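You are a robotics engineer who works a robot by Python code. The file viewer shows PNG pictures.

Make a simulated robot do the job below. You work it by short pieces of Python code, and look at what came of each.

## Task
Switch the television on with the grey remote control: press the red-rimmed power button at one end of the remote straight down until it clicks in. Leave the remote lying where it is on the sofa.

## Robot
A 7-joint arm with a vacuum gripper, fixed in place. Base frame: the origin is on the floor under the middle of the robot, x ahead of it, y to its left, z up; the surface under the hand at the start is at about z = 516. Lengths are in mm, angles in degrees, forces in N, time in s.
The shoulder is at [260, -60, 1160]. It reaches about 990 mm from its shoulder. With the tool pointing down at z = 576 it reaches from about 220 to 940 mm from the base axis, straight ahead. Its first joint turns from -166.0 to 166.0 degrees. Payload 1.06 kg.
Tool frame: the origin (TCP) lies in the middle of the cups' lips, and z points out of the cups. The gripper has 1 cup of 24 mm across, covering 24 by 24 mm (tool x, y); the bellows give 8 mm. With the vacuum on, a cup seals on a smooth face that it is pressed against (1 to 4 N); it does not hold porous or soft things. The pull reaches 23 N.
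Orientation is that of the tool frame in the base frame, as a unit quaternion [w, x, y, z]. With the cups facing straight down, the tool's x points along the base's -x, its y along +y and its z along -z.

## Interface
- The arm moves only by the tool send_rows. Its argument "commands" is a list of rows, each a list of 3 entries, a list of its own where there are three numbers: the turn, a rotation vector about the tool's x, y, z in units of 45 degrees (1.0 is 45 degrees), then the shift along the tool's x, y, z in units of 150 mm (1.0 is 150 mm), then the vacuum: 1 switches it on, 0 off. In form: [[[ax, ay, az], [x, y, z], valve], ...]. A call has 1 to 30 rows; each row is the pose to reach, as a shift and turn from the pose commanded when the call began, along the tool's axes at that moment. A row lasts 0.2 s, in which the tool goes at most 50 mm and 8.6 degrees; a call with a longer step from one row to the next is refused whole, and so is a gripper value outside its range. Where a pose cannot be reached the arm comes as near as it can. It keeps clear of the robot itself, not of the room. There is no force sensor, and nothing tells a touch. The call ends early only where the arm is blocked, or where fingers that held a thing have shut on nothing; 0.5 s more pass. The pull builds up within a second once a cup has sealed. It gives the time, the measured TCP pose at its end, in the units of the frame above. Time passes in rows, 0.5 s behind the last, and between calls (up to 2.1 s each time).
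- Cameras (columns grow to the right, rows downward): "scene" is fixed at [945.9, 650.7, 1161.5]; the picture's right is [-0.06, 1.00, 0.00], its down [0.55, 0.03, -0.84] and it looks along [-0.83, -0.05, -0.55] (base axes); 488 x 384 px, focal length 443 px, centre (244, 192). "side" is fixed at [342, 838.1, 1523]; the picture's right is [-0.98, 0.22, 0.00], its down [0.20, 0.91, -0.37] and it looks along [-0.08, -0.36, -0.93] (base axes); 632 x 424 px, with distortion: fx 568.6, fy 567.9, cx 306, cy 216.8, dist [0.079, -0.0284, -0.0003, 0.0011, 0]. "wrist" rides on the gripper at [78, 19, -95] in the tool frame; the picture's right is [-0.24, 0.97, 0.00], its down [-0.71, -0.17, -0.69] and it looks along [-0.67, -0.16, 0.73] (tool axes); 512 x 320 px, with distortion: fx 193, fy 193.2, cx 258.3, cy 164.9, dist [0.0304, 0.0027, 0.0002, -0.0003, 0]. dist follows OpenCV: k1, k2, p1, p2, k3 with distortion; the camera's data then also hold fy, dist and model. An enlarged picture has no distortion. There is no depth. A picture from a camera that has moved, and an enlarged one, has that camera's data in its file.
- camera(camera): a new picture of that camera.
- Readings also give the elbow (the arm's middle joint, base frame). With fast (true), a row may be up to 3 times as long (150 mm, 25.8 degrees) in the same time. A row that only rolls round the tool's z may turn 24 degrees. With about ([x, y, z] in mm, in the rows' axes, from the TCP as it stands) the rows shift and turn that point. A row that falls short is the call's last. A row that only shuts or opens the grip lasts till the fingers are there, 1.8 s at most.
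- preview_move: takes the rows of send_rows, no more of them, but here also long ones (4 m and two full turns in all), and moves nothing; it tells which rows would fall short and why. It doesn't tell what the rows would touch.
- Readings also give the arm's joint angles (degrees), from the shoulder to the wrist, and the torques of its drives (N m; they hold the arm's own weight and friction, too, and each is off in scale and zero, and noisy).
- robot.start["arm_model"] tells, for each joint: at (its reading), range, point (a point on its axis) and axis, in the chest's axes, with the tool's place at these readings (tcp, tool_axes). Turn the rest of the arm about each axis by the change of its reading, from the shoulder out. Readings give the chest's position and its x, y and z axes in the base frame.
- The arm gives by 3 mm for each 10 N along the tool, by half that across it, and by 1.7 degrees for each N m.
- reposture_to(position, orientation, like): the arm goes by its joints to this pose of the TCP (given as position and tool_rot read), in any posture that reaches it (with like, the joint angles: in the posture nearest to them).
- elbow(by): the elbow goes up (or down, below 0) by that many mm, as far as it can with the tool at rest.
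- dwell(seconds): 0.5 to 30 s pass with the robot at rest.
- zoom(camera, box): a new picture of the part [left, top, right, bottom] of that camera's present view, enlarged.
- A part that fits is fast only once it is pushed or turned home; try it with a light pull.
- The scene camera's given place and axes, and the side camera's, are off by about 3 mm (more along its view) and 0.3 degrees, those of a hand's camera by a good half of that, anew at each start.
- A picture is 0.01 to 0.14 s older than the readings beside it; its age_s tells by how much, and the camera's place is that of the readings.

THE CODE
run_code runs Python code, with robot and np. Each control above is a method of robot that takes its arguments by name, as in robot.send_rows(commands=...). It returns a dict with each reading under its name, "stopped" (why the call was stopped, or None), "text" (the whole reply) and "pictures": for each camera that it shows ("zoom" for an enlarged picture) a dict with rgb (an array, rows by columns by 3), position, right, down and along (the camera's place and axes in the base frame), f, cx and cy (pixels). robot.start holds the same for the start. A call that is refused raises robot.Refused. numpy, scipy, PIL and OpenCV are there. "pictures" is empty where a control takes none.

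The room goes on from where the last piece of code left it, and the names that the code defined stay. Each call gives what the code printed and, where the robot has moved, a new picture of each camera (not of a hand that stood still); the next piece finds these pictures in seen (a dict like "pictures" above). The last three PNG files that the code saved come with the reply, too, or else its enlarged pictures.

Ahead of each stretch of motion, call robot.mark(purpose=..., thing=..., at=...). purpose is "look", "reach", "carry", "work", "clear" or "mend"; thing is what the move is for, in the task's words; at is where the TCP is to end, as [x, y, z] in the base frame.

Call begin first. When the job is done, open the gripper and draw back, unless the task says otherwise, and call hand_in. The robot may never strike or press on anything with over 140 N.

Request:
begin()

```text
The code runs in /workdir/runs/start0.
t: 0.0
position: [-28.2, 435.2, 912.6]
tool_rot: [-0.001, 0.0, 1.0, 0.0]
joint angles: [-137.7, 52.3, -16.0, 94.0, 21.4, 36.7, 110.3]
joint torques: [0.84, -30.2, 0.74, -4.04, -0.68, -0.19, 0.08]
elbow: [6.8, 180.3, 1385.1]
chest position: [260.9, 0.0, 1160.4]
chest axes: [[1.0, -0.0002, -0.0004], [0.0002, 1.0, -0.0007], [0.0004, 0.0007, 1.0]]
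at 0 s; pictures: scene, wrist, side
```

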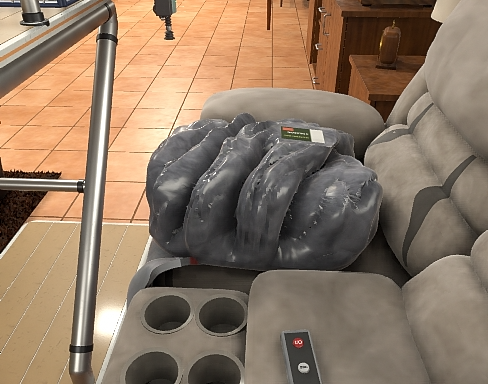

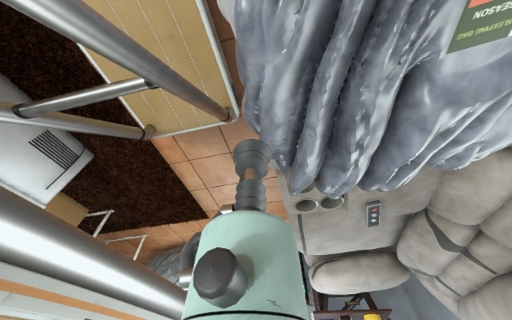

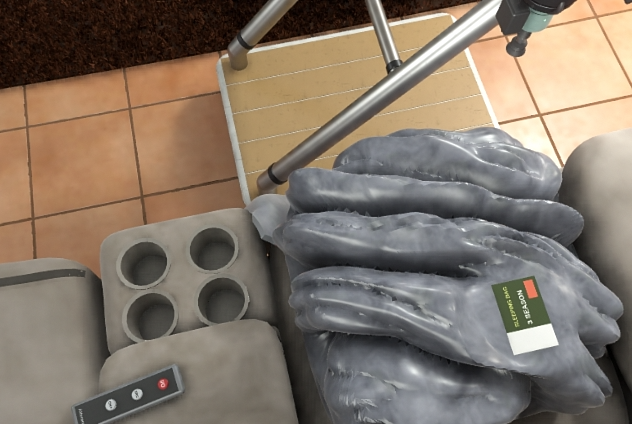

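```python
print(robot.start.keys())
print(robot.start['arm_model'])
print(robot.start['text'])
from PIL import Image
z1=robot.zoom(camera='scene',box=[262,318,342,384])
z2=robot.zoom(camera='side',box=[65,340,195,424])
z3=robot.zoom(camera='wrist',box=[340,185,410,245])
for n,z in (('a',z1),('b',z2),('c',z3)):
    p=z['pictures']['zoom']
    print({k:v for k,v in p.items() if k!='rgb'},p['rgb'].shape)
    Image.fromarray(p['rgb']).save(n+'.png')
```

```text
dict_keys(['stopped', 'text', 't', 'position', 'tool_rot', 'joint angles', 'joint torques', 'elbow', 'chest position', 'chest axes', 'pictures', 'arm_model'])
{'at': [-137.7, 52.3, -15.99, 94.0, 21.42, 36.68, 110.29], 'range': [[-164.0, 164.0], [-84.0, 118.0], [-147.0, 147.0], [2.0, 147.0], [-164.0, 164.0], [-115.0, 115.0], [-172.0, 172.0]], 'point': [[-0.4, -60.7, -149.6], [-0.4, -60.8, 0.4], [-73.0, 5.2, 76.2], [-252.3, 182.8, 223.2], [-300.4, 271.3, 151.2], [-288.3, 434.9, -48.5], [-288.4, 435.0, -118.5]], 'axis': [[0.0004, 0.0007, -1.0], [-0.673, -0.7397, -0.0008], [-0.5855, 0.532, 0.6117], [-0.7715, -0.5975, -0.2187], [-0.2076, 0.5613, -0.8011], [-0.9378, -0.3471, -0.0001], [-0.0004, 0.0014, -1.0]], 'slides': [False, False, False, False, False, False, False], 'tcp': [-288.4, 435.2, -246.5], 'tool_axes': [[-1.0, -0.0003, 0.0004], [-0.0003, 1.0, 0.0014], [-0.0004, 0.0014, -1.0]]}
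t: 0.0
position: [-28.2, 435.2, 912.6]
tool_rot: [-0.001, 0.0, 1.0, 0.0]
joint angles: [-137.7, 52.3, -16.0, 94.0, 21.4, 36.7, 110.3]
joint torques: [0.84, -30.2, 0.74, -4.04, -0.68, -0.19, 0.08]
elbow: [6.8, 180.3, 1385.1]
chest position: [260.9, 0.0, 1160.4]
chest axes: [[1.0, -0.0002, -0.0004], [0.0002, 1.0, -0.0007], [0.0004, 0.0007, 1.0]]
{'position': array([ 945.9,  650.7, 1161.5]), 'right': array([-0.0574,  0.9984,  0.    ]), 'down': array([ 0.5488,  0.0316, -0.8354]), 'along': array([-0.834 , -0.048 , -0.5497]), 'f': 2575.5, 'cx': -93.5, 'cy': -733.1, 'age_s': 0.113} (384, 488, 3)
{'position': array([ 342. ,  838.1, 1523. ]), 'right': array([-0.9758,  0.2185,  0.    ]), 'down': array([ 0.2031,  0.9072, -0.3685]), 'along': array([-0.0805, -0.3596, -0.9296]), 'f': 2812.9, 'cx': 1175.2, 'cy': -597.3, 'age_s': 0.083} (421, 632, 3)
{'position': array([-105.6,  455.6, 1007.7]), 'right': array([ 0.2352,  0.972 , -0.0013]), 'down': array([ 0.709 , -0.1706,  0.6843]), 'along': array([ 0.6649, -0.1619, -0.7292]), 'f': 1038.5, 'cx': -362.1, 'cy': -105.9, 'age_s': 0.111} (320, 512, 3)
at 0 s; pictures: a.png, b.png, c.png
```

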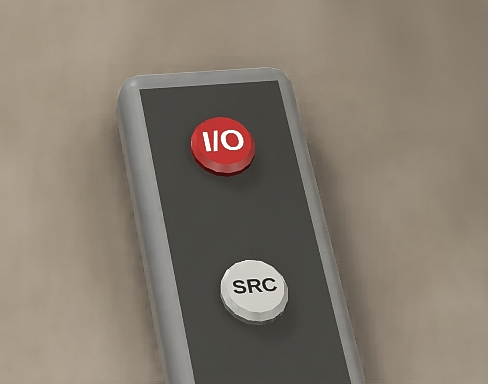

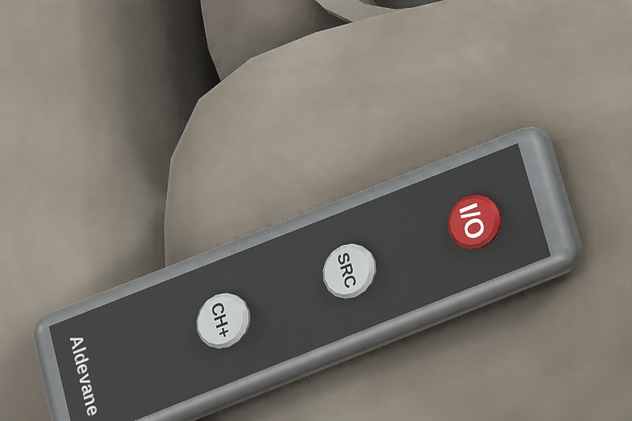

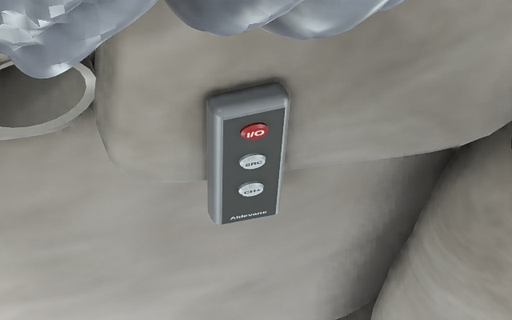

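```python
def ray(p,u,v):
    d=np.array(p['along'])+np.array(p['right'])*(u-p['cx'])/p['f']+np.array(p['down'])*(v-p['cy'])/p['f']
    return np.array(p['position'],float),d/np.linalg.norm(d)
def tri(rs):
    A=np.zeros((3,3));b=np.zeros(3)
    for o,d in rs:
        M=np.eye(3)-np.outer(d,d);A+=M;b+=M@o
    x=np.linalg.solve(A,b)
    return x,[round(float(np.linalg.norm(np.cross(x-o,d))),1) for o,d in rs]
P=[z['pictures']['zoom'] for z in (z1,z2,z3)]
pts={'pow':[(223,141),(473,221),(254.5,131.5)],'src':[(254,286),(348.5,271),(252.5,161)],'ch':[None,(222,321),(251,189.5)],
'c1':[(139,89),(518,143),(223,120)],'c2':[(279,80),(551,256),(286,108)],'c3':[None,(49,326),(222,224)]}
X={}
for k,v in pts.items():
    rs=[ray(p,*uv) for p,uv in zip(P,v) if uv]
    X[k]=tri(rs)[0]
    print(k,tri(rs), tri(rs[:2]))
for n,c in (('a','scene'),('b','side'),('c','wrist')):
    im=Image.fromarray(robot.start['pictures'][c]['rgb']);im.resize((im.width*2,im.height*2),Image.LANCZOS).save(n+'.png')
```

```text
pow (array([531.58756215, 705.80808856, 630.76293221]), [2.3, 3.4, 2.5]) (array([532.01312252, 707.00279742, 633.91909873]), [2.3, 2.3])
src (array([570.79250891, 711.51518653, 628.843467  ]), [2.5, 3.8, 2.8]) (array([571.06543049, 712.82802258, 632.14714516]), [2.6, 2.6])
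ch (array([614.41262523, 718.21278973, 623.2300006 ]), [2.3, 2.3]) (array([614.41262523, 718.21278973, 623.2300006 ]), [2.3, 2.3])
c1 (array([515.58973149, 685.43880985, 629.28355345]), [2.1, 3.3, 2.4]) (array([515.94967724, 686.70928517, 632.02439566]), [2.2, 2.2])
c2 (array([510.51829026, 721.13615428, 629.42150785]), [2.0, 3.1, 2.1]) (array([510.67906244, 722.15340178, 631.50272839]), [2.2, 2.2])
c3 (array([667.32219713, 707.69329672, 619.18264431]), [2.2, 2.2]) (array([667.32219713, 707.69329672, 619.18264431]), [2.2, 2.2])
at 0 s; pictures: a.png, b.png, c.png
```

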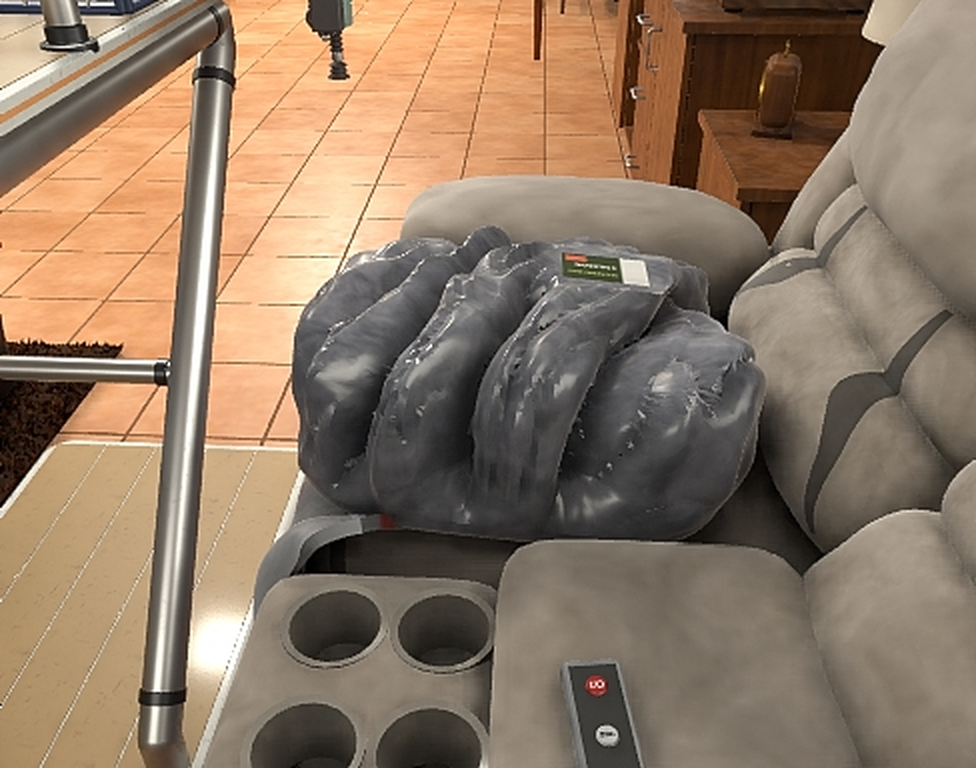

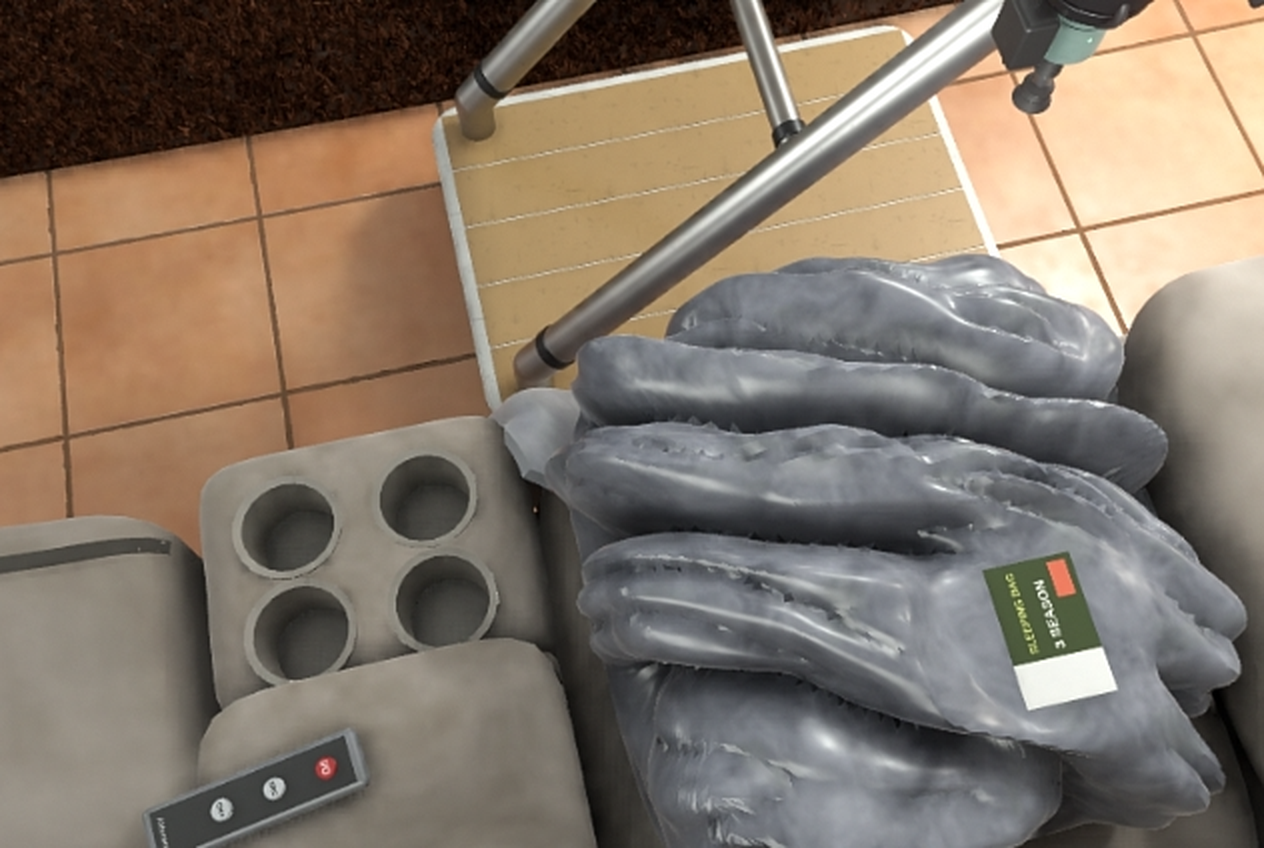

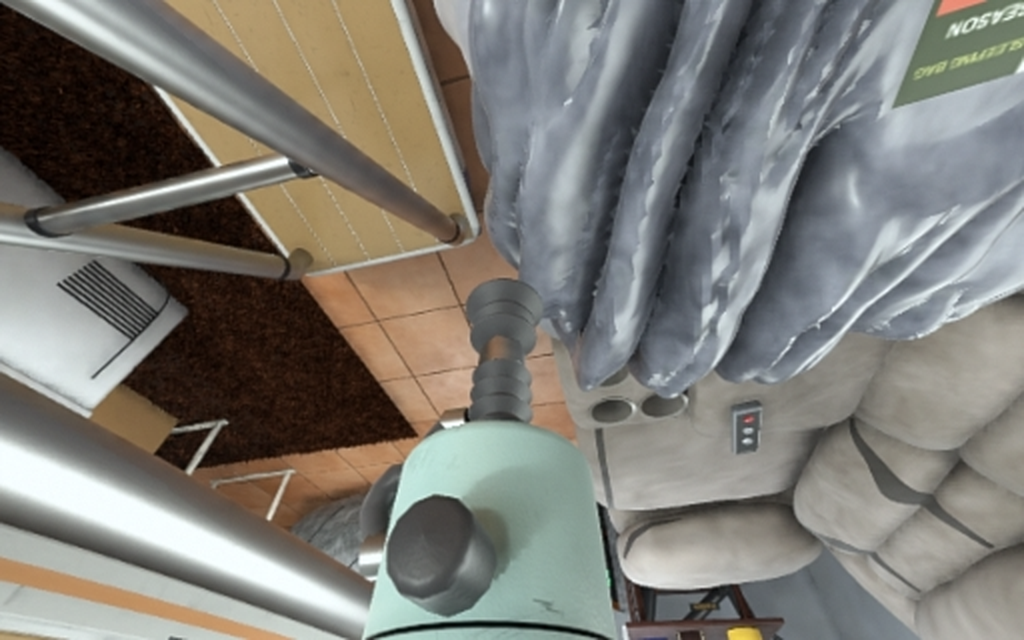

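```python
from scipy.spatial.transform import Rotation as Rot
def q2R(q): return Rot.from_quat([q[1],q[2],q[3],q[0]]).as_matrix()
p0=np.array(robot.start['position']);R0=q2R(robot.start['tool_rot'])
def row(p,R,pb,Rb,v=0):
    rv=Rot.from_matrix(Rb.T@R).as_rotvec(degrees=True)/45
    return [rv.tolist(),(Rb.T@(np.array(p)-pb)/150).tolist(),v]
r=robot.preview_move(commands=[row([250,600,900],R0,p0,R0),row([531,706,760],R0,p0,R0),row([531,706,631],R0,p0,R0)])
print(r['text'])
for k,v in r.items():
    if k not in('text','pictures'):print(k,v)
```

```text
would fall short: row 1, 2, 3 (row 1: the arm would meet the robot's body; short by 104.0 mm and 0.0 degrees; no clear posture reaches the last pose from here)
stopped None
would fall short row 1, 2, 3 (row 1: the arm would meet the robot's body; short by 104.0 mm and 0.0 degrees; no clear posture reaches the last pose from here)
at 0 s; pictures: scene, wrist, side
```

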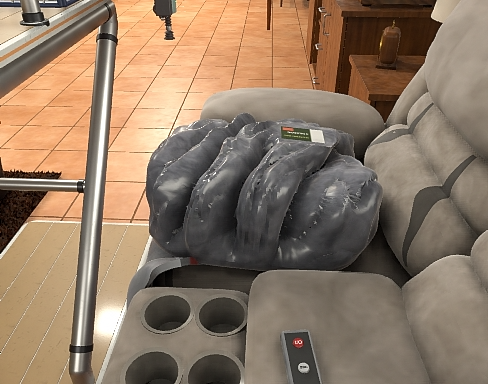

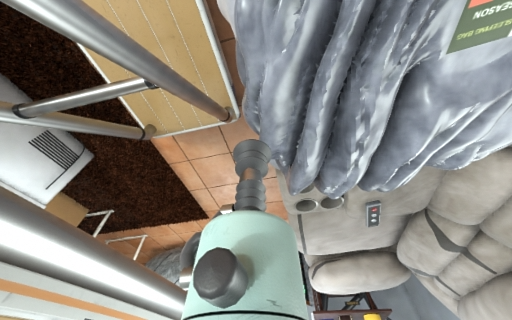

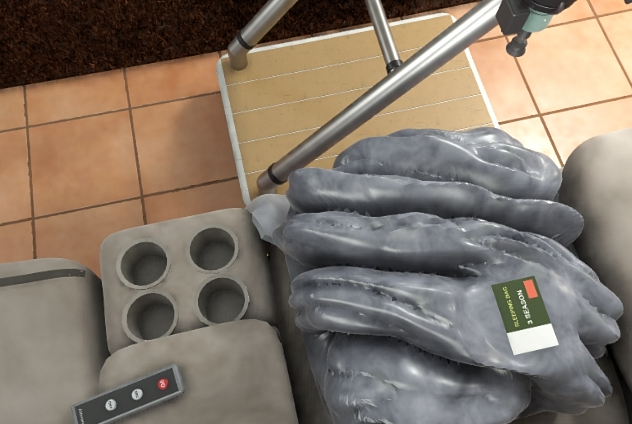

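```python
am=robot.start['arm_model']
cp=np.array(robot.start['chest position']);CA=np.array(robot.start['chest axes']).T
pts_=np.array(am['point']);axs=np.array(am['axis']);axs/=np.linalg.norm(axs,axis=1)[:,None]
at=np.array(am['at']);rng=np.array(am['range'])
def fk(q,all=False):
    R=np.eye(3);t=np.zeros(3);J=[]
    for i in range(7):
        J.append(cp+CA@(R@pts_[i]+t))
        Ri=Rot.from_rotvec(axs[i]*np.radians(q[i]-at[i])).as_matrix()
        ti=pts_[i]-Ri@pts_[i]
        t=R@ti+t;R=R@Ri
    p=cp+CA@(R@np.array(am['tcp'])+t);Rt=CA@R@np.array(am['tool_axes']).T
    return (p,Rt,np.array(J)) if all else (p,Rt)
np.set_printoptions(precision=2,suppress=True)
print(fk(at,True))
print(fk(np.zeros(7),True))
for q4 in (2,10,15,20,25,30,40):
    J=fk([0,0,0,q4,0,0,0],True)[2];print(q4,np.linalg.norm(J[5]-J[1]))
def proj(p,X):
    d=np.array(X)-p['position'];c=np.array([d@p['right'],d@p['down'],d@p['along']])
    x,y=c[:2]/c[2]
    if 'dist' in p:
        k1,k2,p1,p2,k3=p['dist'];r2=x*x+y*y;s=1+k1*r2+k2*r2*r2+k3*r2**3
        x,y=x*s+2*p1*x*y+p2*(r2+2*x*x),y*s+p1*(r2+2*y*y)+2*p2*x*y
    return np.array([p['cx']+p['f']*x,p['cy']+p.get('fy',p['f'])*y])
for c,p in robot.start['pictures'].items():
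    print(c,proj(p,p0),proj(p,X['pow']))
za=robot.zoom(camera='scene',box=[130,0,210,64]);zb=robot.zoom(camera='side',box=[465,0,570,70])
```

```text
(array([-27.51, 435.09, 913.71]), array([[-1., -0., -0.],
       [-0.,  1.,  0.],
       [ 0.,  0., -1.]]), array([[ 260.43,  -60.8 , 1010.84],
       [ 260.49,  -60.8 , 1160.84],
       [ 187.93,    5.27, 1236.63],
       [   8.73,  183.01, 1383.57],
       [ -39.39,  271.47, 1311.53],
       [ -27.33,  434.92, 1111.71],
       [ -27.46,  434.97, 1041.71]]))
(array([ 260.31, -128.85, 2138.86]), array([[ 1.,  0.,  0.],
       [-0.,  1.,  0.],
       [-0., -0.,  1.]]), array([[ 260.43,  -60.8 , 1010.84],
       [ 260.39,  -60.85, 1160.84],
       [ 260.43,  -60.87, 1284.83],
       [ 299.89,  -60.82, 1574.21],
       [ 260.4 ,  -60.83, 1691.56],
       [ 260.38, -128.94, 1940.86],
       [ 260.35, -128.87, 2010.86]]))
2 784.2434231498377
10 786.9007094243699
15 786.6361579135755
20 784.8906636622124
25 781.6676596159764
30 776.9734871554008
40 763.2114950471479
scene [170.53  38.15] [298.97 343.89]
wrist [255.97 154.44] [375.17 209.85]
side [519.02  48.84] [163.53 381.38]
at 0 s; pictures: 007_zoom.png, 008_zoom.png
```

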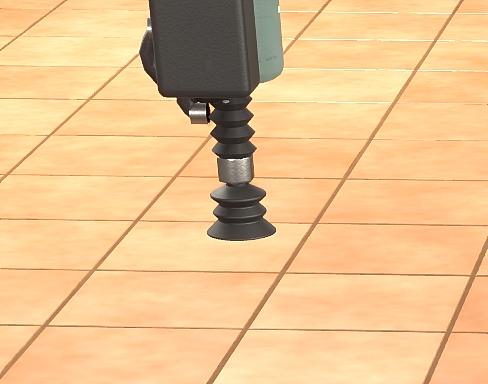

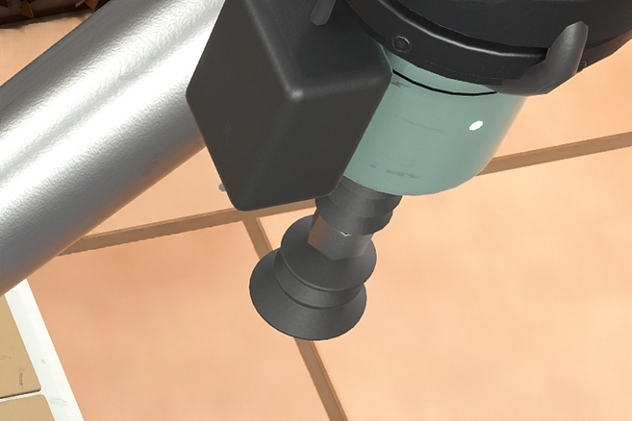

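```python
import cv2
S=robot.start['pictures']
def rayd(p,u,v):
    if 'dist' in p:
        K=np.array([[p['f'],0,p['cx']],[0,p['fy'],p['cy']],[0,0,1.]])
        x,y=cv2.undistortPoints(np.array([[[u,v]]],float),K,np.array(p['dist'],float))[0,0]
    else: x,y=(u-p['cx'])/p['f'],(v-p['cy'])/p['f']
    d=np.array(p['along'])+np.array(p['right'])*x+np.array(p['down'])*y
    return np.array(p['position'],float),d/np.linalg.norm(d)
a=tri([rayd(S['scene'],81,348),rayd(S['side'],274,175)]);b=tri([rayd(S['scene'],81,186),rayd(S['side'],394,66)])
print(a,b)
def hit(r,ax,val): o,d=r;return o+d*(val-o[ax])/d[ax]
c=hit(rayd(S['scene'],107,37),1,a[0][1]);print('top collar',c)
c2=hit(rayd(S['scene'],108,9),1,a[0][1]);print('corner',c2)
print('rail',hit(rayd(S['scene'],0,78),1,a[0][1]))
for z in (950,975,1000):print('pole',hit(rayd(S['scene'],32,22),2,z))
print('label',tri([rayd(S['scene'],287,129),rayd(S['side'],531,289)]))
print('label white',tri([rayd(S['scene'],317,136),rayd(S['side'],533,339)]))
from scipy.optimize import minimize
B=np.array([531.5,706,631.])
def mintilt(B,q0):
    r=minimize(lambda q:fk(q*57.3)[1][2,2],q0/57.3,bounds=rng/57.3,constraints={'type':'eq','fun':lambda q:(fk(q*57.3)[0]-B)/200},method='SLSQP',options={'maxiter':300})
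    q=r.x*57.3;p,R=fk(q);return q,np.degrees(np.arccos(-R[2,2])),np.linalg.norm(p-B),R[:,2]
for q0 in ([-70,100,0,20,0,30,100],[-70,100,0,20,90,30,100],[-70,100,-90,20,90,30,100],[-70,100,90,20,-90,30,100],at):
    print(mintilt(B,np.array(q0,float)))
z=robot.zoom(camera='scene',box=[0,0,150,118])
z=robot.zoom(camera='wrist',box=[0,160,256,320])
z=robot.zoom(camera='wrist',box=[256,160,512,320])
```

```text
(array([285.19, 221.54, 260.11]), [2.5, 2.5]) (array([  9.22, 175.55, 546.79]), [0.1, 0.1])
top collar [-229.96  221.54  861.58]
corner [-271.44  221.54  923.02]
rail [278.06 221.54 924.72]
pole [  5.97 153.37 950.  ]
pole [117.08 212.15 975.  ]
pole [ 228.18  270.94 1000.  ]
label (array([-24.05, 700.64, 705.24]), [3.0, 3.0])
label white (array([ -2.38, 769.65, 699.76]), [2.0, 2.0])
(array([-65.26, 114.2 ,  59.85,  21.8 , -89.93,  28.09,  99.51]), np.float64(30.97824086657405), np.float64(4.815700180037941e-06), array([ 0.17,  0.49, -0.86]))
(array([-65.25, 114.2 ,  59.87,  21.8 , -89.95,  28.09,  98.49]), np.float64(30.978046479806988), np.float64(0.00010241518797118467), array([ 0.17,  0.49, -0.86]))
(array([-65.26, 114.2 ,  59.86,  21.79, -89.94,  28.09,  97.25]), np.float64(30.97780156980043), np.float64(9.106150435183014e-07), array([ 0.17,  0.49, -0.86]))
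(array([-65.26, 114.19,  59.84,  21.8 , -89.93,  28.08,  99.67]), np.float64(30.978271646011116), np.float64(2.2703241105240603e-05), array([ 0.17,  0.49, -0.86]))
(array([-65.26, 114.2 ,  59.84,  21.8 , -89.93,  28.08, 109.56]), np.float64(30.980405454644636), np.float64(6.049377722375538e-07), array([ 0.17,  0.49, -0.86]))
at 0 s; pictures: 009_zoom.png, 010_zoom.png, 011_zoom.png
```

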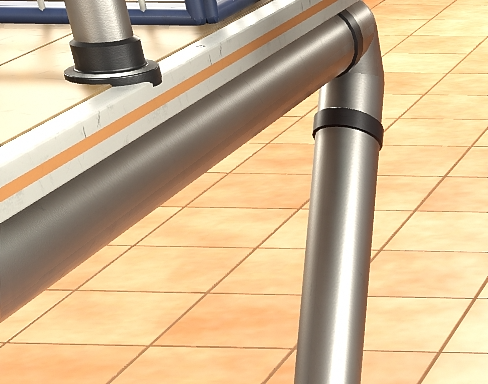

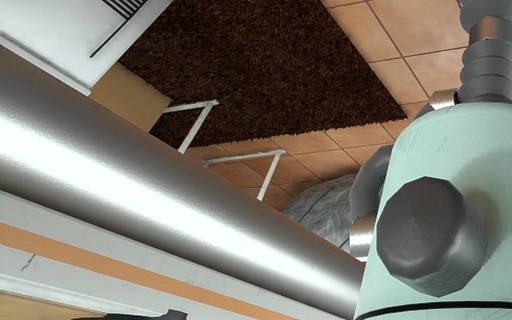

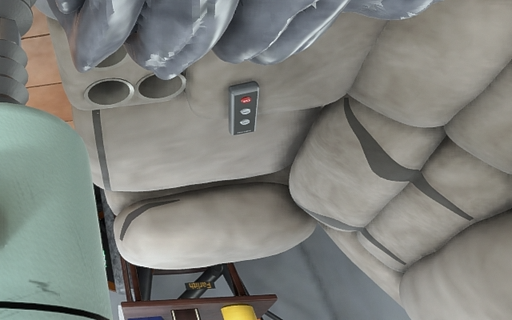

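```python
def Rtilt(tilt,az,roll=0):
    # tool z leans toward azimuth az
    a=np.radians(az);ax=np.array([np.sin(a),-np.cos(a),0])
    return Rot.from_rotvec(ax*np.radians(tilt)).as_matrix()@Rot.from_euler('z',roll,degrees=True).as_matrix()@np.diag([-1.,1,-1])
print(Rtilt(30,70)[:,2])
for t in (0,20,30,33,36,40,45,50,57):
    r=robot.preview_move(commands=[row(B,Rtilt(t,70.5),p0,R0)])
    print(t,r['text'])
for p in ([50,480,912],[100,510,912],[150,540,912],[200,570,912],[250,600,912],[400,500,912],[400,400,912],[450,550,850]):
    r=robot.preview_move(commands=[row(p,R0,p0,R0)])
    print(p,r['text'])
```

```text
[ 0.17  0.47 -0.87]
0 would fall short: row 1 (row 1: the arm would meet the robot's body; short by 445.0 mm and 0.0 degrees; no clear posture reaches the last pose from here)
20 would fall short: row 1 (row 1: the arm would meet the robot's body; short by 425.0 mm and 12.0 degrees; no clear posture reaches the last pose from here)
30 would fall short: row 1 (row 1: the arm would meet the robot's body; short by 413.0 mm and 18.0 degrees; no clear posture reaches the last pose from here)
33 would fall short: row 1 (row 1: the arm would meet the robot's body; short by 413.0 mm and 20.0 degrees; another posture of the arm reaches the last pose)
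36 would fall short: row 1 (row 1: the arm would meet the robot's body; short by 399.0 mm and 21.0 degrees; another posture of the arm reaches the last pose)
40 would fall short: row 1 (row 1: the arm would meet the robot's body; short by 402.0 mm and 24.0 degrees; another posture of the arm reaches the last pose)
45 would fall short: row 1 (row 1: the arm would meet the robot's body; short by 389.0 mm and 26.0 degrees; another posture of the arm reaches the last pose)
50 would fall short: row 1 (row 1: the arm would meet the robot's body; short by 387.0 mm and 28.0 degrees; another posture of the arm reaches the last pose)
57 would fall short: row 1 (row 1: the arm would meet the robot's body; short by 378.0 mm and 32.0 degrees; another posture of the arm reaches the last pose)
[50, 480, 912] every row is in reach
[100, 510, 912] every row is in reach
[150, 540, 912] every row is in reach
[200, 570, 912] would fall short: row 1 (row 1: the arm would meet the robot's body; short by 44.0 mm and 0.0 degrees; another posture of the arm reaches the last pose)
[250, 600, 912] would fall short: row 1 (row 1: the arm would meet the robot's body; short by 103.0 mm and 0.0 degrees; another posture of the arm reaches the last pose)
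[400, 500, 912] would fall short: row 1 (row 1: the arm would meet the robot's body; short by 155.0 mm and 0.0 degrees; another posture of the arm reaches the last pose)
[400, 400, 912] would fall short: row 1 (row 1: the arm would meet the robot's body; short by 117.0 mm and 0.0 degrees; another posture of the arm reaches the last pose)
[450, 550, 850] would fall short: row 1 (row 1: the arm would meet the robot's body; short by 235.0 mm and 0.0 degrees; another posture of the arm reaches the last pose)
at 0 s; pictures: scene, wrist, side
```

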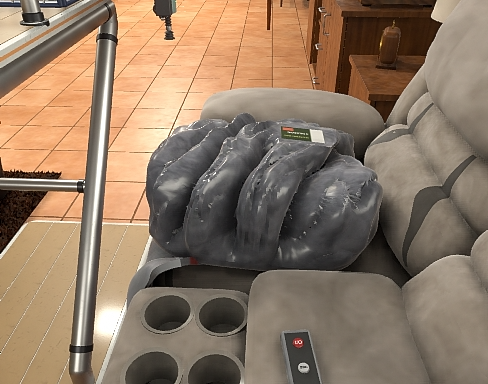

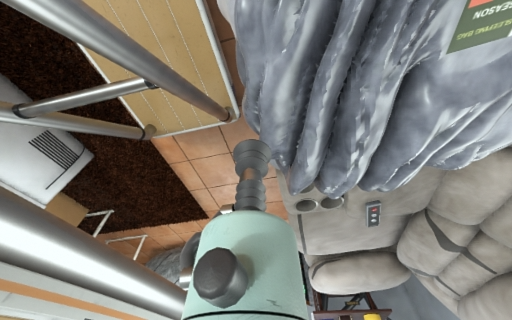

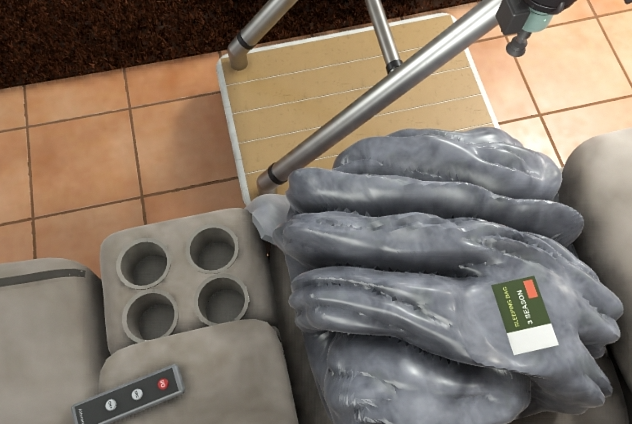

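```python
Rg=Rtilt(40,70.5)
for z in (912,1000,1100,1200,1300,1400):
    for y in (250,350,450,550):
        r=robot.preview_move(commands=[row([130,y,z],R0,p0,R0),row([380,y,z],R0,p0,R0),row([500,600,850],Rtilt(25,70.5),p0,R0),row(B+[0,0,60],Rg,p0,R0),row(B,Rg,p0,R0)])
        print(z,y,r['text'])
```

```text
912 250 would fall short: row 1, 2, 3, 4, 5 (row 1: the arm would meet the robot's body; short by 21.0 mm and 0.0 degrees; another posture of the arm reaches the last pose)
912 350 would fall short: row 2, 3, 4, 5 (row 2: the arm would meet the robot's body; short by 70.0 mm and 0.0 degrees; another posture of the arm reaches the last pose)
912 450 would fall short: row 2, 3, 4, 5 (row 2: the arm would meet the robot's body; short by 112.0 mm and 0.0 degrees; another posture of the arm reaches the last pose)
912 550 would fall short: row 2, 3, 4, 5 (row 2: the arm would meet the robot's body; short by 217.0 mm and 0.0 degrees; another posture of the arm reaches the last pose)
1000 250 would fall short: row 1, 2, 3, 4, 5 (row 1: the arm would meet the robot's body; short by 21.0 mm and 0.0 degrees; another posture of the arm reaches the last pose)
1000 350 would fall short: row 2, 3, 4, 5 (row 2: the arm would meet the robot's body; short by 61.0 mm and 0.0 degrees; another posture of the arm reaches the last pose)
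1000 450 would fall short: row 2, 3, 4, 5 (row 2: the arm would meet the robot's body; short by 104.0 mm and 0.0 degrees; another posture of the arm reaches the last pose)
1000 550 would fall short: row 2, 3, 4, 5 (row 2: the arm would meet the robot's body; short by 209.0 mm and 0.0 degrees; another posture of the arm reaches the last pose)
1100 250 would fall short: row 1, 2, 3, 4, 5 (row 1: the arm would meet the robot's body; short by 66.0 mm and 0.0 degrees; another posture of the arm reaches the last pose)
1100 350 would fall short: row 2, 3, 4, 5 (row 2: the arm would meet the robot's body; short by 239.0 mm and 0.0 degrees; another posture of the arm reaches the last pose)
1100 450 would fall short: row 2, 3, 4, 5 (row 2: the arm would meet the robot's body; short by 94.0 mm and 0.0 degrees; another posture of the arm reaches the last pose)
1100 550 would fall short: row 2, 3, 4, 5 (row 2: the arm would meet the robot's body; short by 219.0 mm and 0.0 degrees; another posture of the arm reaches the last pose)
1200 250 would fall short: row 1, 2, 3, 4, 5 (row 1: the arm would meet the robot's body; short by 130.0 mm and 0.0 degrees; another posture of the arm reaches the last pose)
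1200 350 would fall short: row 1, 2, 3, 4, 5 (row 1: the arm would meet the robot's body; short by 57.0 mm and 0.0 degrees; another posture of the arm reaches the last pose)
1200 450 would fall short: row 2, 3, 4, 5 (row 2: the arm would meet the robot's body; short by 111.0 mm and 0.0 degrees; another posture of the arm reaches the last pose)
1200 550 would fall short: row 2, 3, 4, 5 (row 2: the arm would meet the robot's body; short by 239.0 mm and 0.0 degrees; another posture of the arm reaches the last pose)
1300 250 would fall short: row 1, 2, 3, 4, 5 (row 1: the arm would meet the robot's body; short by 195.0 mm and 0.0 degrees; another posture of the arm reaches the last pose)
1300 350 would fall short: row 1, 2, 3, 4, 5 (row 1: the arm would meet the robot's body; short by 137.0 mm and 0.0 degrees; another posture of the arm reaches the last pose)
1300 450 would fall short: row 2, 3, 4, 5 (row 2: the arm would meet the robot's body; short by 219.0 mm and 0.0 degrees; another posture of the arm reaches the last pose)
1300 550 would fall short: row 1, 2, 3, 4, 5 (row 1: the arm would meet the robot's body; short by 45.0 mm and 0.0 degrees; another posture of the arm reaches the last pose)
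1400 250 would fall short: row 1, 2, 3, 4, 5 (row 1: the arm would meet the robot's body; short by 257.0 mm and 0.0 degrees; another posture of the arm reaches the last pose)
1400 350 would fall short: row 1, 2, 3, 4, 5 (row 1: the arm would meet the robot's body; short by 208.0 mm and 0.0 degrees; another posture of the arm reaches the last pose)
1400 450 would fall short: row 1, 2, 3, 4, 5 (row 1: the arm would meet the robot's body; short by 9.0 mm and 0.0 degrees; another posture of the arm reaches the last pose)
1400 550 would fall short: row 1, 2, 3, 4, 5 (row 1: the arm would meet the robot's body; short by 106.0 mm and 0.0 degrees; another posture of the arm reaches the last pose)
at 0 s; pictures: scene, wrist, side
```

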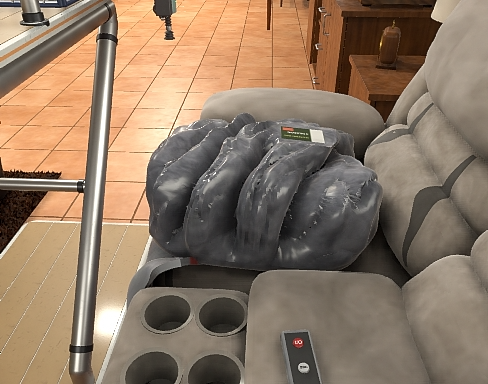

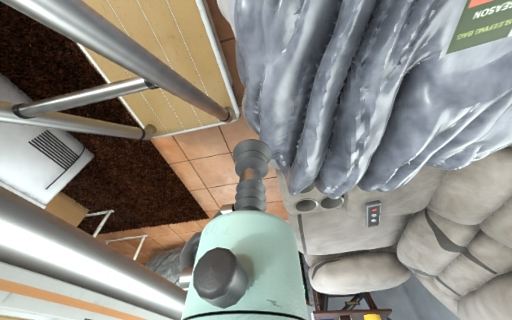

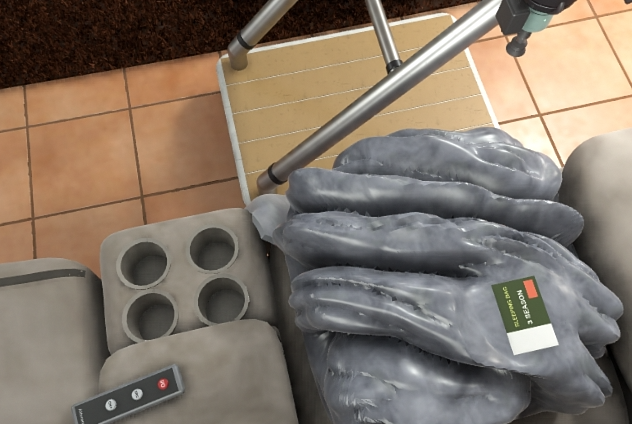

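```python
import re,time
def pv(way,pb=None,Rb=None):
    pb=p0 if pb is None else pb;Rb=R0 if Rb is None else Rb
    try: r=robot.preview_move(commands=[row(p,R,pb,Rb) for p,R in way])
    except robot.Refused as e: return dict(ok=False,i=-1,why=str(e),stop=None,text=str(e))
    t=r['text']
    if 'every row' in t: return dict(ok=True,text=t)
    m=re.search(r'\(row (\d+): (.*?); short by ([\d.]+) mm and ([\d.]+)',t)
    if not m: return dict(ok=False,i=-1,why=t,stop=None,text=t)
    i=int(m[1])-1;a=np.array(way[i-1][0],float) if i else pb;b=np.array(way[i][0],float)
    d=(b-a)/max(np.linalg.norm(b-a),1e-6)
    return dict(ok=False,i=i,why=m[2],stop=b-d*float(m[3]),deg=float(m[4]),text=t)
Rx=Rtilt(90,0)
t0=time.time()
for z in (1200,1300,1400,1500,1600,1700):
    for y in (100,200,300):
        r=pv([([-100,380,1100],Rtilt(30,0)),([-60,y,z],Rx),([300,y,z],Rx)])
        print(z,y,r['ok'] or (r['i'],r['why'],r['stop']))
print(time.time()-t0)
```

```text
1200 100 (1, 'joint 1, 6 at its end (1 is at the shoulder)', array([ -68.53,  159.73, 1178.67]))
1200 200 (1, 'joint 1, 6 at its end (1 is at the shoulder)', array([ -66.48,  229.18, 1183.79]))
1200 300 (1, 'joint 1, 6 at its end (1 is at the shoulder)', array([ -62.39,  304.77, 1194.04]))
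1300 100 (1, 'joint 1, 6 at its end (1 is at the shoulder)', array([ -73.74,  196.19, 1231.3 ]))
1300 200 (1, 'joint 1, 6 at its end (1 is at the shoulder)', array([ -72.06,  254.26, 1239.71]))
1300 300 (1, 'joint 1, 6 at its end (1 is at the shoulder)', array([ -69.13,  318.26, 1254.36]))
1400 100 (1, 'joint 1, 6 at its end (1 is at the shoulder)', array([ -77.66,  223.6 , 1267.58]))
1400 200 (1, 'joint 1, 6 at its end (1 is at the shoulder)', array([ -76.36,  273.61, 1277.32]))
1400 300 (1, 'joint 1, 6 at its end (1 is at the shoulder)', array([ -74.44,  328.88, 1291.71]))
1500 100 (1, 'joint 1, 6 at its end (1 is at the shoulder)', array([ -80.66,  244.6 , 1293.43]))
1500 200 (1, 'joint 1, 6 at its end (1 is at the shoulder)', array([ -79.71,  288.68, 1302.93]))
1500 300 (1, 'joint 1, 6 at its end (1 is at the shoulder)', array([ -77.86,  335.72, 1321.41]))
1600 100 (1, 'joint 1, 6 at its end (1 is at the shoulder)', array([ -82.7 ,  258.9 , 1316.25]))
1600 200 (1, 'joint 1, 6 at its end (1 is at the shoulder)', array([ -81.84,  298.29, 1326.97]))
1600 300 (1, 'joint 1, 6 at its end (1 is at the shoulder)', array([ -80.95,  341.89, 1338.16]))
1700 100 (1, 'joint 1, 6 at its end (1 is at the shoulder)', array([ -84.6 ,  272.22, 1330.95]))
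1700 200 (1, 'joint 1, 6 at its end (1 is at the shoulder)', array([ -83.83,  307.25, 1342.5 ]))
1700 300 (1, 'joint 1, 6 at its end (1 is at the shoulder)', array([ -83.34,  346.68, 1349.87]))
12.295151472091675
at 0 s; pictures: scene, wrist, side
```

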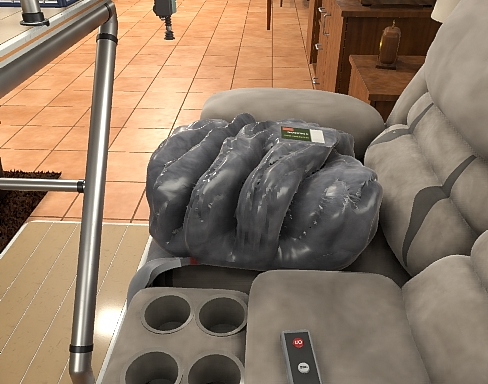

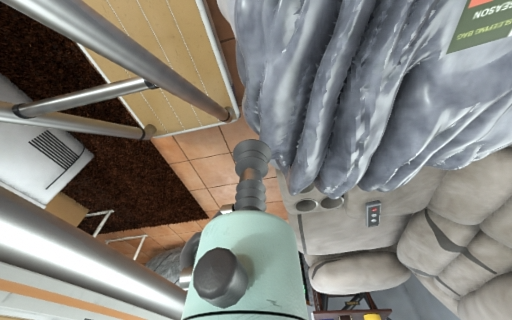

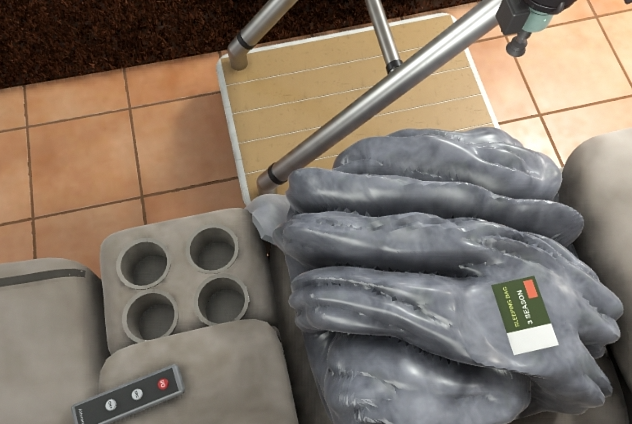

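```python
SH=np.array([260.5,-60.8,1160.8])
def pol(az,r,z): return np.array([SH[0]+r*np.cos(np.radians(az)),SH[1]+r*np.sin(np.radians(az)),z])
t0=time.time()
for tilt in (0,45):
  for zw in (1400,1500,1600,1700,1800):
    for rw in (300,400,500,600):
        if np.hypot(rw,zw-1160)>775: continue
        way=[]
        for az in (140,125,110,95,80):
            R=Rtilt(tilt,az,az-120)
            way.append((pol(az,rw,zw)+198*R[:,2],R))
        r=pv(way)
        print(tilt,zw,rw,r['ok'] or (r['i'],r['why'],r['stop']))
print(time.time()-t0)
```

```text
0 1400 300 (1, "the arm would meet the robot's body", array([  61.15,  159.95, 1202.  ]))
0 1400 400 (2, "the arm would meet the robot's body", array([  43.86,  273.52, 1202.  ]))
0 1400 500 (2, "the arm would meet the robot's body", array([  13.21,  369.34, 1202.  ]))
0 1400 600 (2, "the arm would meet the robot's body", array([   2.95,  475.77, 1202.  ]))
0 1500 300 (1, "the arm would meet the robot's body", array([  59.67,  158.6 , 1302.  ]))
0 1500 400 (1, "the arm would meet the robot's body", array([   5.26,  243.22, 1302.  ]))
0 1500 500 (2, "the arm would meet the robot's body", array([  14.09,  369.8 , 1302.  ]))
0 1500 600 (2, "the arm would meet the robot's body", array([ -15.67,  466.08, 1302.  ]))
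0 1600 300 (1, "the arm would meet the robot's body", array([  60.41,  159.27, 1402.  ]))
0 1600 400 (1, "the arm would meet the robot's body", array([  13.37,  250.65, 1402.  ]))
0 1600 500 True
0 1600 600 (2, "the arm would meet the robot's body", array([ -49.38,  448.53, 1402.  ]))
0 1700 300 (0, "the arm would meet the robot's body", array([   5.47,  261.88, 1249.56]))
0 1700 400 (2, "the arm would meet the robot's body", array([  43.86,  273.52, 1502.  ]))
0 1700 500 True
0 1800 300 (0, "the arm would meet the robot's body", array([   4.1 ,  268.89, 1290.8 ]))
0 1800 400 (0, 'joint 6 at its end (1 is at the shoulder)', array([ -44.83,  211.04, 1559.49]))
45 1400 300 (1, "the arm would meet the robot's body", array([ -47.17,  248.96, 1259.99]))
45 1400 400 (2, "the arm would meet the robot's body", array([ -49.26,  381.53, 1259.99]))
45 1400 500 (2, "the arm would meet the robot's body", array([ -68.38,  483.35, 1259.99]))
45 1400 600 (2, "the arm would meet the robot's body", array([ -66.22,  596.25, 1259.99]))
45 1500 300 (1, "the arm would meet the robot's body", array([ -36.85,  258.42, 1359.99]))
45 1500 400 (1, "the arm would meet the robot's body", array([ -86.1 ,  347.77, 1359.99]))
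45 1500 500 (2, "the arm would meet the robot's body", array([ -61.29,  487.05, 1359.99]))
45 1500 600 (2, "the arm would meet the robot's body", array([ -78.64,  589.79, 1359.99]))
45 1600 300 (1, "the arm would meet the robot's body", array([ -21.37,  272.61, 1459.99]))
45 1600 400 True
45 1600 500 True
45 1600 600 (2, "the arm would meet the robot's body", array([-131.86,  562.08, 1459.99]))
45 1700 300 (0, "the arm would meet the robot's body", array([ -56.11,  312.19, 1286.18]))
45 1700 400 True
45 1700 500 True
45 1800 300 (0, "the arm would meet the robot's body", array([ -54.21,  320.58, 1314.47]))
45 1800 400 True
25.374162197113037
at 0 s; pictures: scene, wrist, side
```

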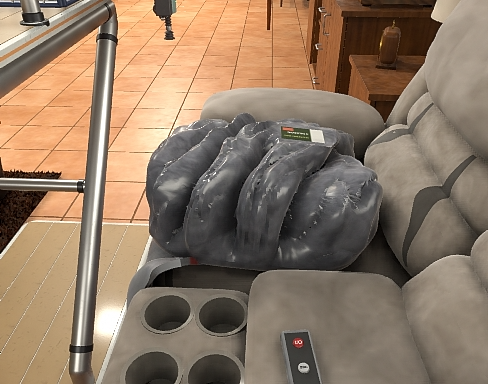

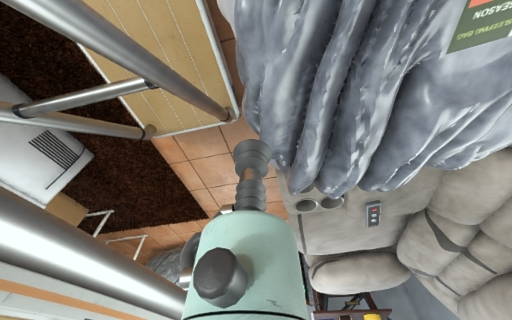

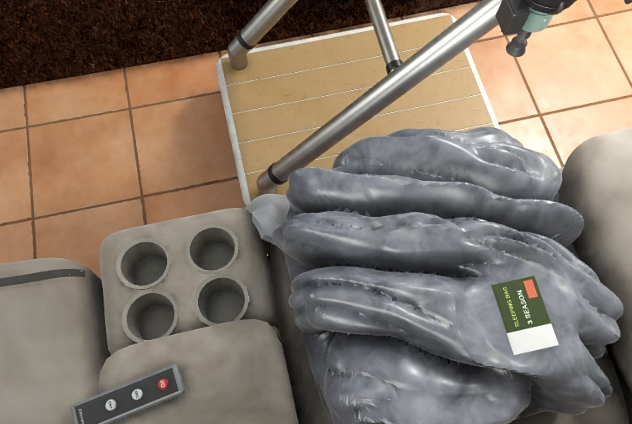

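```python
from scipy.interpolate import PchipInterpolator,CubicSpline
AZ=70.5
def lipoff(R):
    # TCP -> lowest point of the lip
    a=R[:,2];d=np.array([0,0,-1.])+a*a[2];return 12*d/np.linalg.norm(d)
def make(K,n):
    K=np.array(K,float) # az,r,z,tilt,roll
    Pk=np.array([pol(*k[:3]) for k in K]);s=np.r_[0,np.cumsum(np.linalg.norm(np.diff(Pk,axis=0),axis=1))]
    cs=CubicSpline(s,Pk,bc_type='natural');co=PchipInterpolator(s,K[:,3:])
    ss=np.linspace(0,s[-1],2000);PP=cs(ss);L=np.r_[0,np.cumsum(np.linalg.norm(np.diff(PP,axis=0),axis=1))]
    w=np.ones(n);w[0]=.5;w[-1]=.5;f=np.cumsum(w)/w.sum()
    way=[]
    for u in np.interp(f*L[-1],L,ss):
        p=cs(u);t,ro=co(u);az=np.degrees(np.arctan2(p[1]-SH[1],p[0]-SH[0]))
        way.append((p,Rtilt(t,az,ro)))
    return way,L[-1]
az0=np.degrees(np.arctan2(p0[1]-SH[1],p0[0]-SH[0]));r0=np.hypot(*(p0-SH)[:2])
for dz in (0,-25,-50):
  for azd in (90,96):
    K=[[az0,r0,p0[2],0,0],[127,525,1230+dz,0,0],[123,495,1400+dz,0,0],[109,495,1445+dz,3,0],[azd,535,1390+dz,10,0],[azd-14,665,1130,24,0],[AZ,790,830,36,0]]
    way,L=make(K,24)
    Rg=Rtilt(38,AZ,0)
    r=pv(way+[(B-lipoff(Rg)+[0,0,40],Rg),(B-lipoff(Rg)+[0,0,0],Rg),(B-lipoff(Rg)+Rg[:,2]*8+[0,0,-5],Rg)])
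    print(dz,azd,L,r['ok'] or (r['i'],r['why'],r['stop'],r['text']))
```

```text
0 90 1488.763780917623 (25, "the arm would meet the robot's body", array([534.66, 714.91, 656.39]), "would fall short: row 26, 27 (row 26: the arm would meet the robot's body; short by 18.0 mm and 0.0 degrees; no clear posture reaches the last pose from here)")
0 96 1462.6003500898557 (25, "the arm would meet the robot's body", array([534.66, 714.91, 655.39]), "would fall short: row 26, 27 (row 26: the arm would meet the robot's body; short by 17.0 mm and 0.0 degrees; no clear posture reaches the last pose from here)")
-25 90 1444.5272302448316 (25, "the arm would meet the robot's body", array([534.66, 714.91, 656.39]), "would fall short: row 26, 27 (row 26: the arm would meet the robot's body; short by 18.0 mm and 0.0 degrees; no clear posture reaches the last pose from here)")
-25 96 1418.4305828433933 (25, "the arm would meet the robot's body", array([534.66, 714.91, 652.39]), "would fall short: row 26, 27 (row 26: the arm would meet the robot's body; short by 14.0 mm and 0.0 degrees; no clear posture reaches the last pose from here)")
-50 90 1401.4691660146502 (25, "the arm would meet the robot's body", array([534.66, 714.91, 656.39]), "would fall short: row 26, 27 (row 26: the arm would meet the robot's body; short by 18.0 mm and 0.0 degrees; no clear posture reaches the last pose from here)")
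-50 96 1375.4527184729768 (26, 'the arm is stretched', array([534.57, 714.66, 639.  ]), 'would fall short: row 27 (row 27: the arm is stretched; short by 13.0 mm and 0.0 degrees; no clear posture reaches the last pose from here)')
at 0 s; pictures: scene, wrist, side
```

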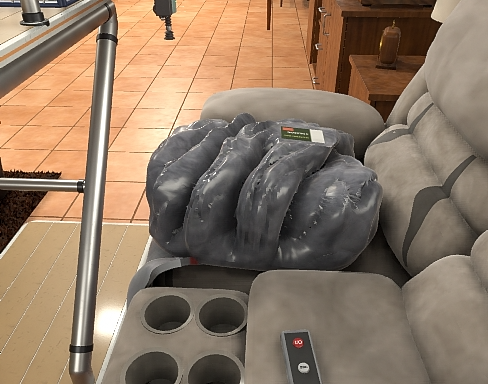

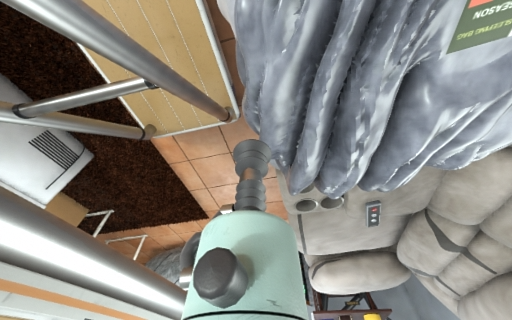

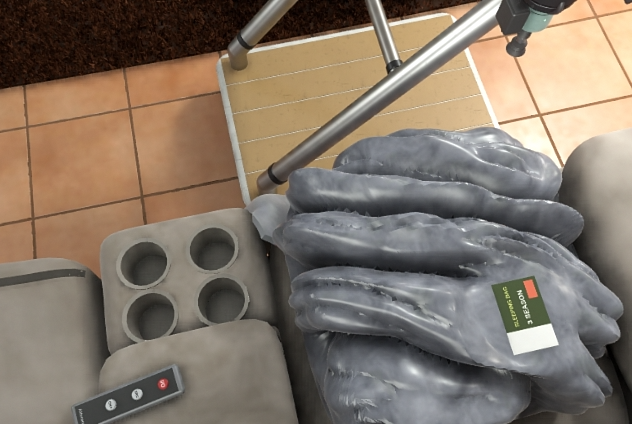

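```python
dz=-25;azd=96
t0=time.time()
for tilt in (40,42,44,47,50):
  for azt in (62,70.5):
    K=[[az0,r0,p0[2],0,0],[127,525,1230+dz,0,0],[123,495,1400+dz,0,0],[109,495,1445+dz,3,0],[azd,535,1390+dz,10,0],[azd-14,665,1130,26,0],[AZ,790,830,tilt,0]]
    way,L=make(K,24)
    Rg=Rtilt(tilt,azt,0)
    T=B-lipoff(Rg)
    r=pv(way+[(T+[0,0,40],Rg),(T,Rg),(T+Rg[:,2]*8,Rg),(T+Rg[:,2]*8+[0,0,-30],Rg)])
    print(tilt,azt,r['ok'] or (r['i'],r['why'],r['stop']-T))
print(time.time()-t0)
```

```text
40 62 (25, "the arm would meet the robot's body", array([ 0.,  0., 19.]))
40 70.5 (25, "the arm would meet the robot's body", array([ 0.,  0., 10.]))
42 62 (25, "the arm would meet the robot's body", array([ 0.,  0., 18.]))
42 70.5 (25, "the arm would meet the robot's body", array([0., 0., 8.]))
44 62 (25, "the arm would meet the robot's body", array([ 0.,  0., 18.]))
44 70.5 (25, "the arm would meet the robot's body", array([0., 0., 5.]))
47 62 (25, "the arm would meet the robot's body", array([ 0.,  0., 20.]))
47 70.5 (25, "the arm would meet the robot's body", array([0., 0., 4.]))
50 62 (25, "the arm would meet the robot's body", array([ 0.,  0., 24.]))
50 70.5 (26, "the arm would meet the robot's body", array([-0.51, -1.44,  1.29]))
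9.398435831069946
at 0 s; pictures: scene, wrist, side
```

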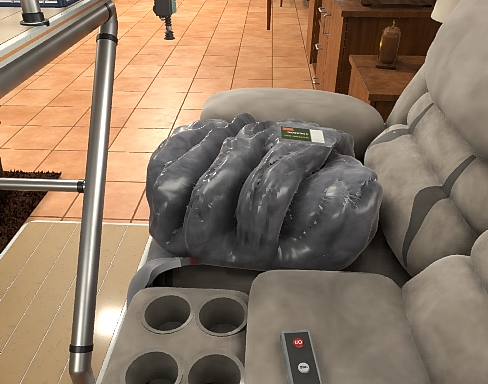

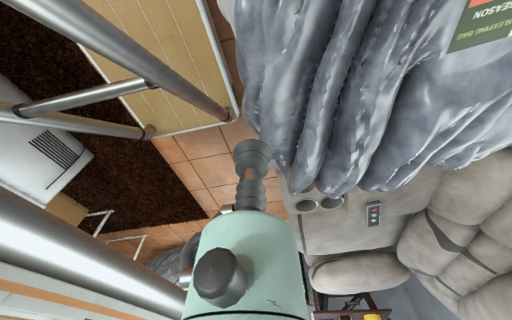

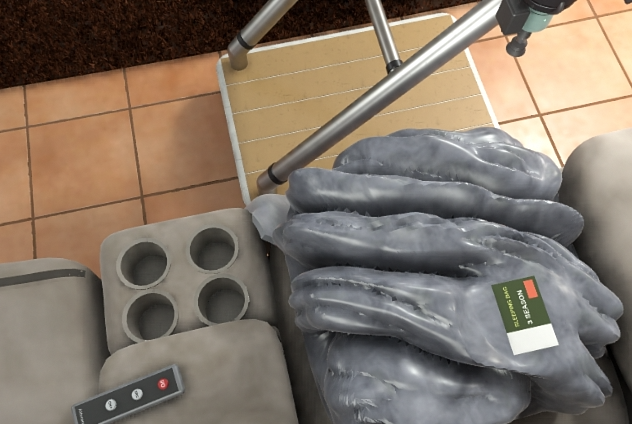

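```python
t0=time.time()
for tilt in (41,):
 for ov in (0,12):
  for roll in (-70,-35,0,35):
   for azt in (72,80,88):
    K=[[az0,r0,p0[2],0,0],[127,525,1230+dz,0,0],[123,495,1400+dz,0,0],[109,495,1445+dz,3,0],[92-ov/2,535,1390+dz,10,roll*.2],[76-ov,665,1130,26,roll*.6],[AZ-ov/3,790,830,tilt,roll]]
    way,L=make(K,24)
    Rg=Rtilt(tilt,azt,roll)
    T=B-lipoff(Rg)
    r=pv(way+[(T+[0,0,40],Rg),(T,Rg),(T+Rg[:,2]*8,Rg),(T+Rg[:,2]*8+[0,0,-30],Rg)])
    print(tilt,ov,roll,azt,r['ok'] or (r['i'],r['why'],r['stop']-T))
print(time.time()-t0)
```

```text
41 0 -70 72 (25, "the arm would meet the robot's body", array([ 0.,  0., 17.]))
41 0 -70 80 (25, "the arm would meet the robot's body", array([ 0.,  0., 15.]))
41 0 -70 88 (25, "the arm would meet the robot's body", array([ 0.,  0., 22.]))
41 0 -35 72 (25, "the arm would meet the robot's body", array([ 0.,  0., 14.]))
41 0 -35 80 (25, "the arm would meet the robot's body", array([ 0.,  0., 13.]))
41 0 -35 88 (25, "the arm would meet the robot's body", array([ 0.,  0., 18.]))
41 0 0 72 (25, "the arm would meet the robot's body", array([ 0.,  0., 10.]))
41 0 0 80 (25, "the arm would meet the robot's body", array([0., 0., 9.]))
41 0 0 88 (25, "the arm would meet the robot's body", array([ 0.,  0., 15.]))
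41 0 35 72 (25, "the arm would meet the robot's body", array([0., 0., 8.]))
41 0 35 80 (25, "the arm would meet the robot's body", array([0., 0., 5.]))
41 0 35 88 (25, "the arm would meet the robot's body", array([0., 0., 9.]))
41 12 -70 72 (25, "the arm would meet the robot's body", array([ 0.,  0., 18.]))
41 12 -70 80 (25, "the arm would meet the robot's body", array([ 0.,  0., 17.]))
41 12 -70 88 (25, "the arm would meet the robot's body", array([ 0.,  0., 23.]))
41 12 -35 72 (25, "the arm would meet the robot's body", array([ 0.,  0., 15.]))
41 12 -35 80 (25, "the arm would meet the robot's body", array([ 0.,  0., 15.]))
41 12 -35 88 (25, "the arm would meet the robot's body", array([ 0.,  0., 20.]))
41 12 0 72 (25, "the arm would meet the robot's body", array([ 0.,  0., 13.]))
41 12 0 80 (25, "the arm would meet the robot's body", array([ 0.,  0., 11.]))
41 12 0 88 (25, "the arm would meet the robot's body", array([ 0.,  0., 17.]))
41 12 35 72 (25, "the arm would meet the robot's body", array([ 0.,  0., 10.]))
41 12 35 80 (25, "the arm would meet the robot's body", array([0., 0., 8.]))
41 12 35 88 (25, "the arm would meet the robot's body", array([ 0.,  0., 14.]))
26.929065227508545
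at 0 s; pictures: scene, wrist, side
```

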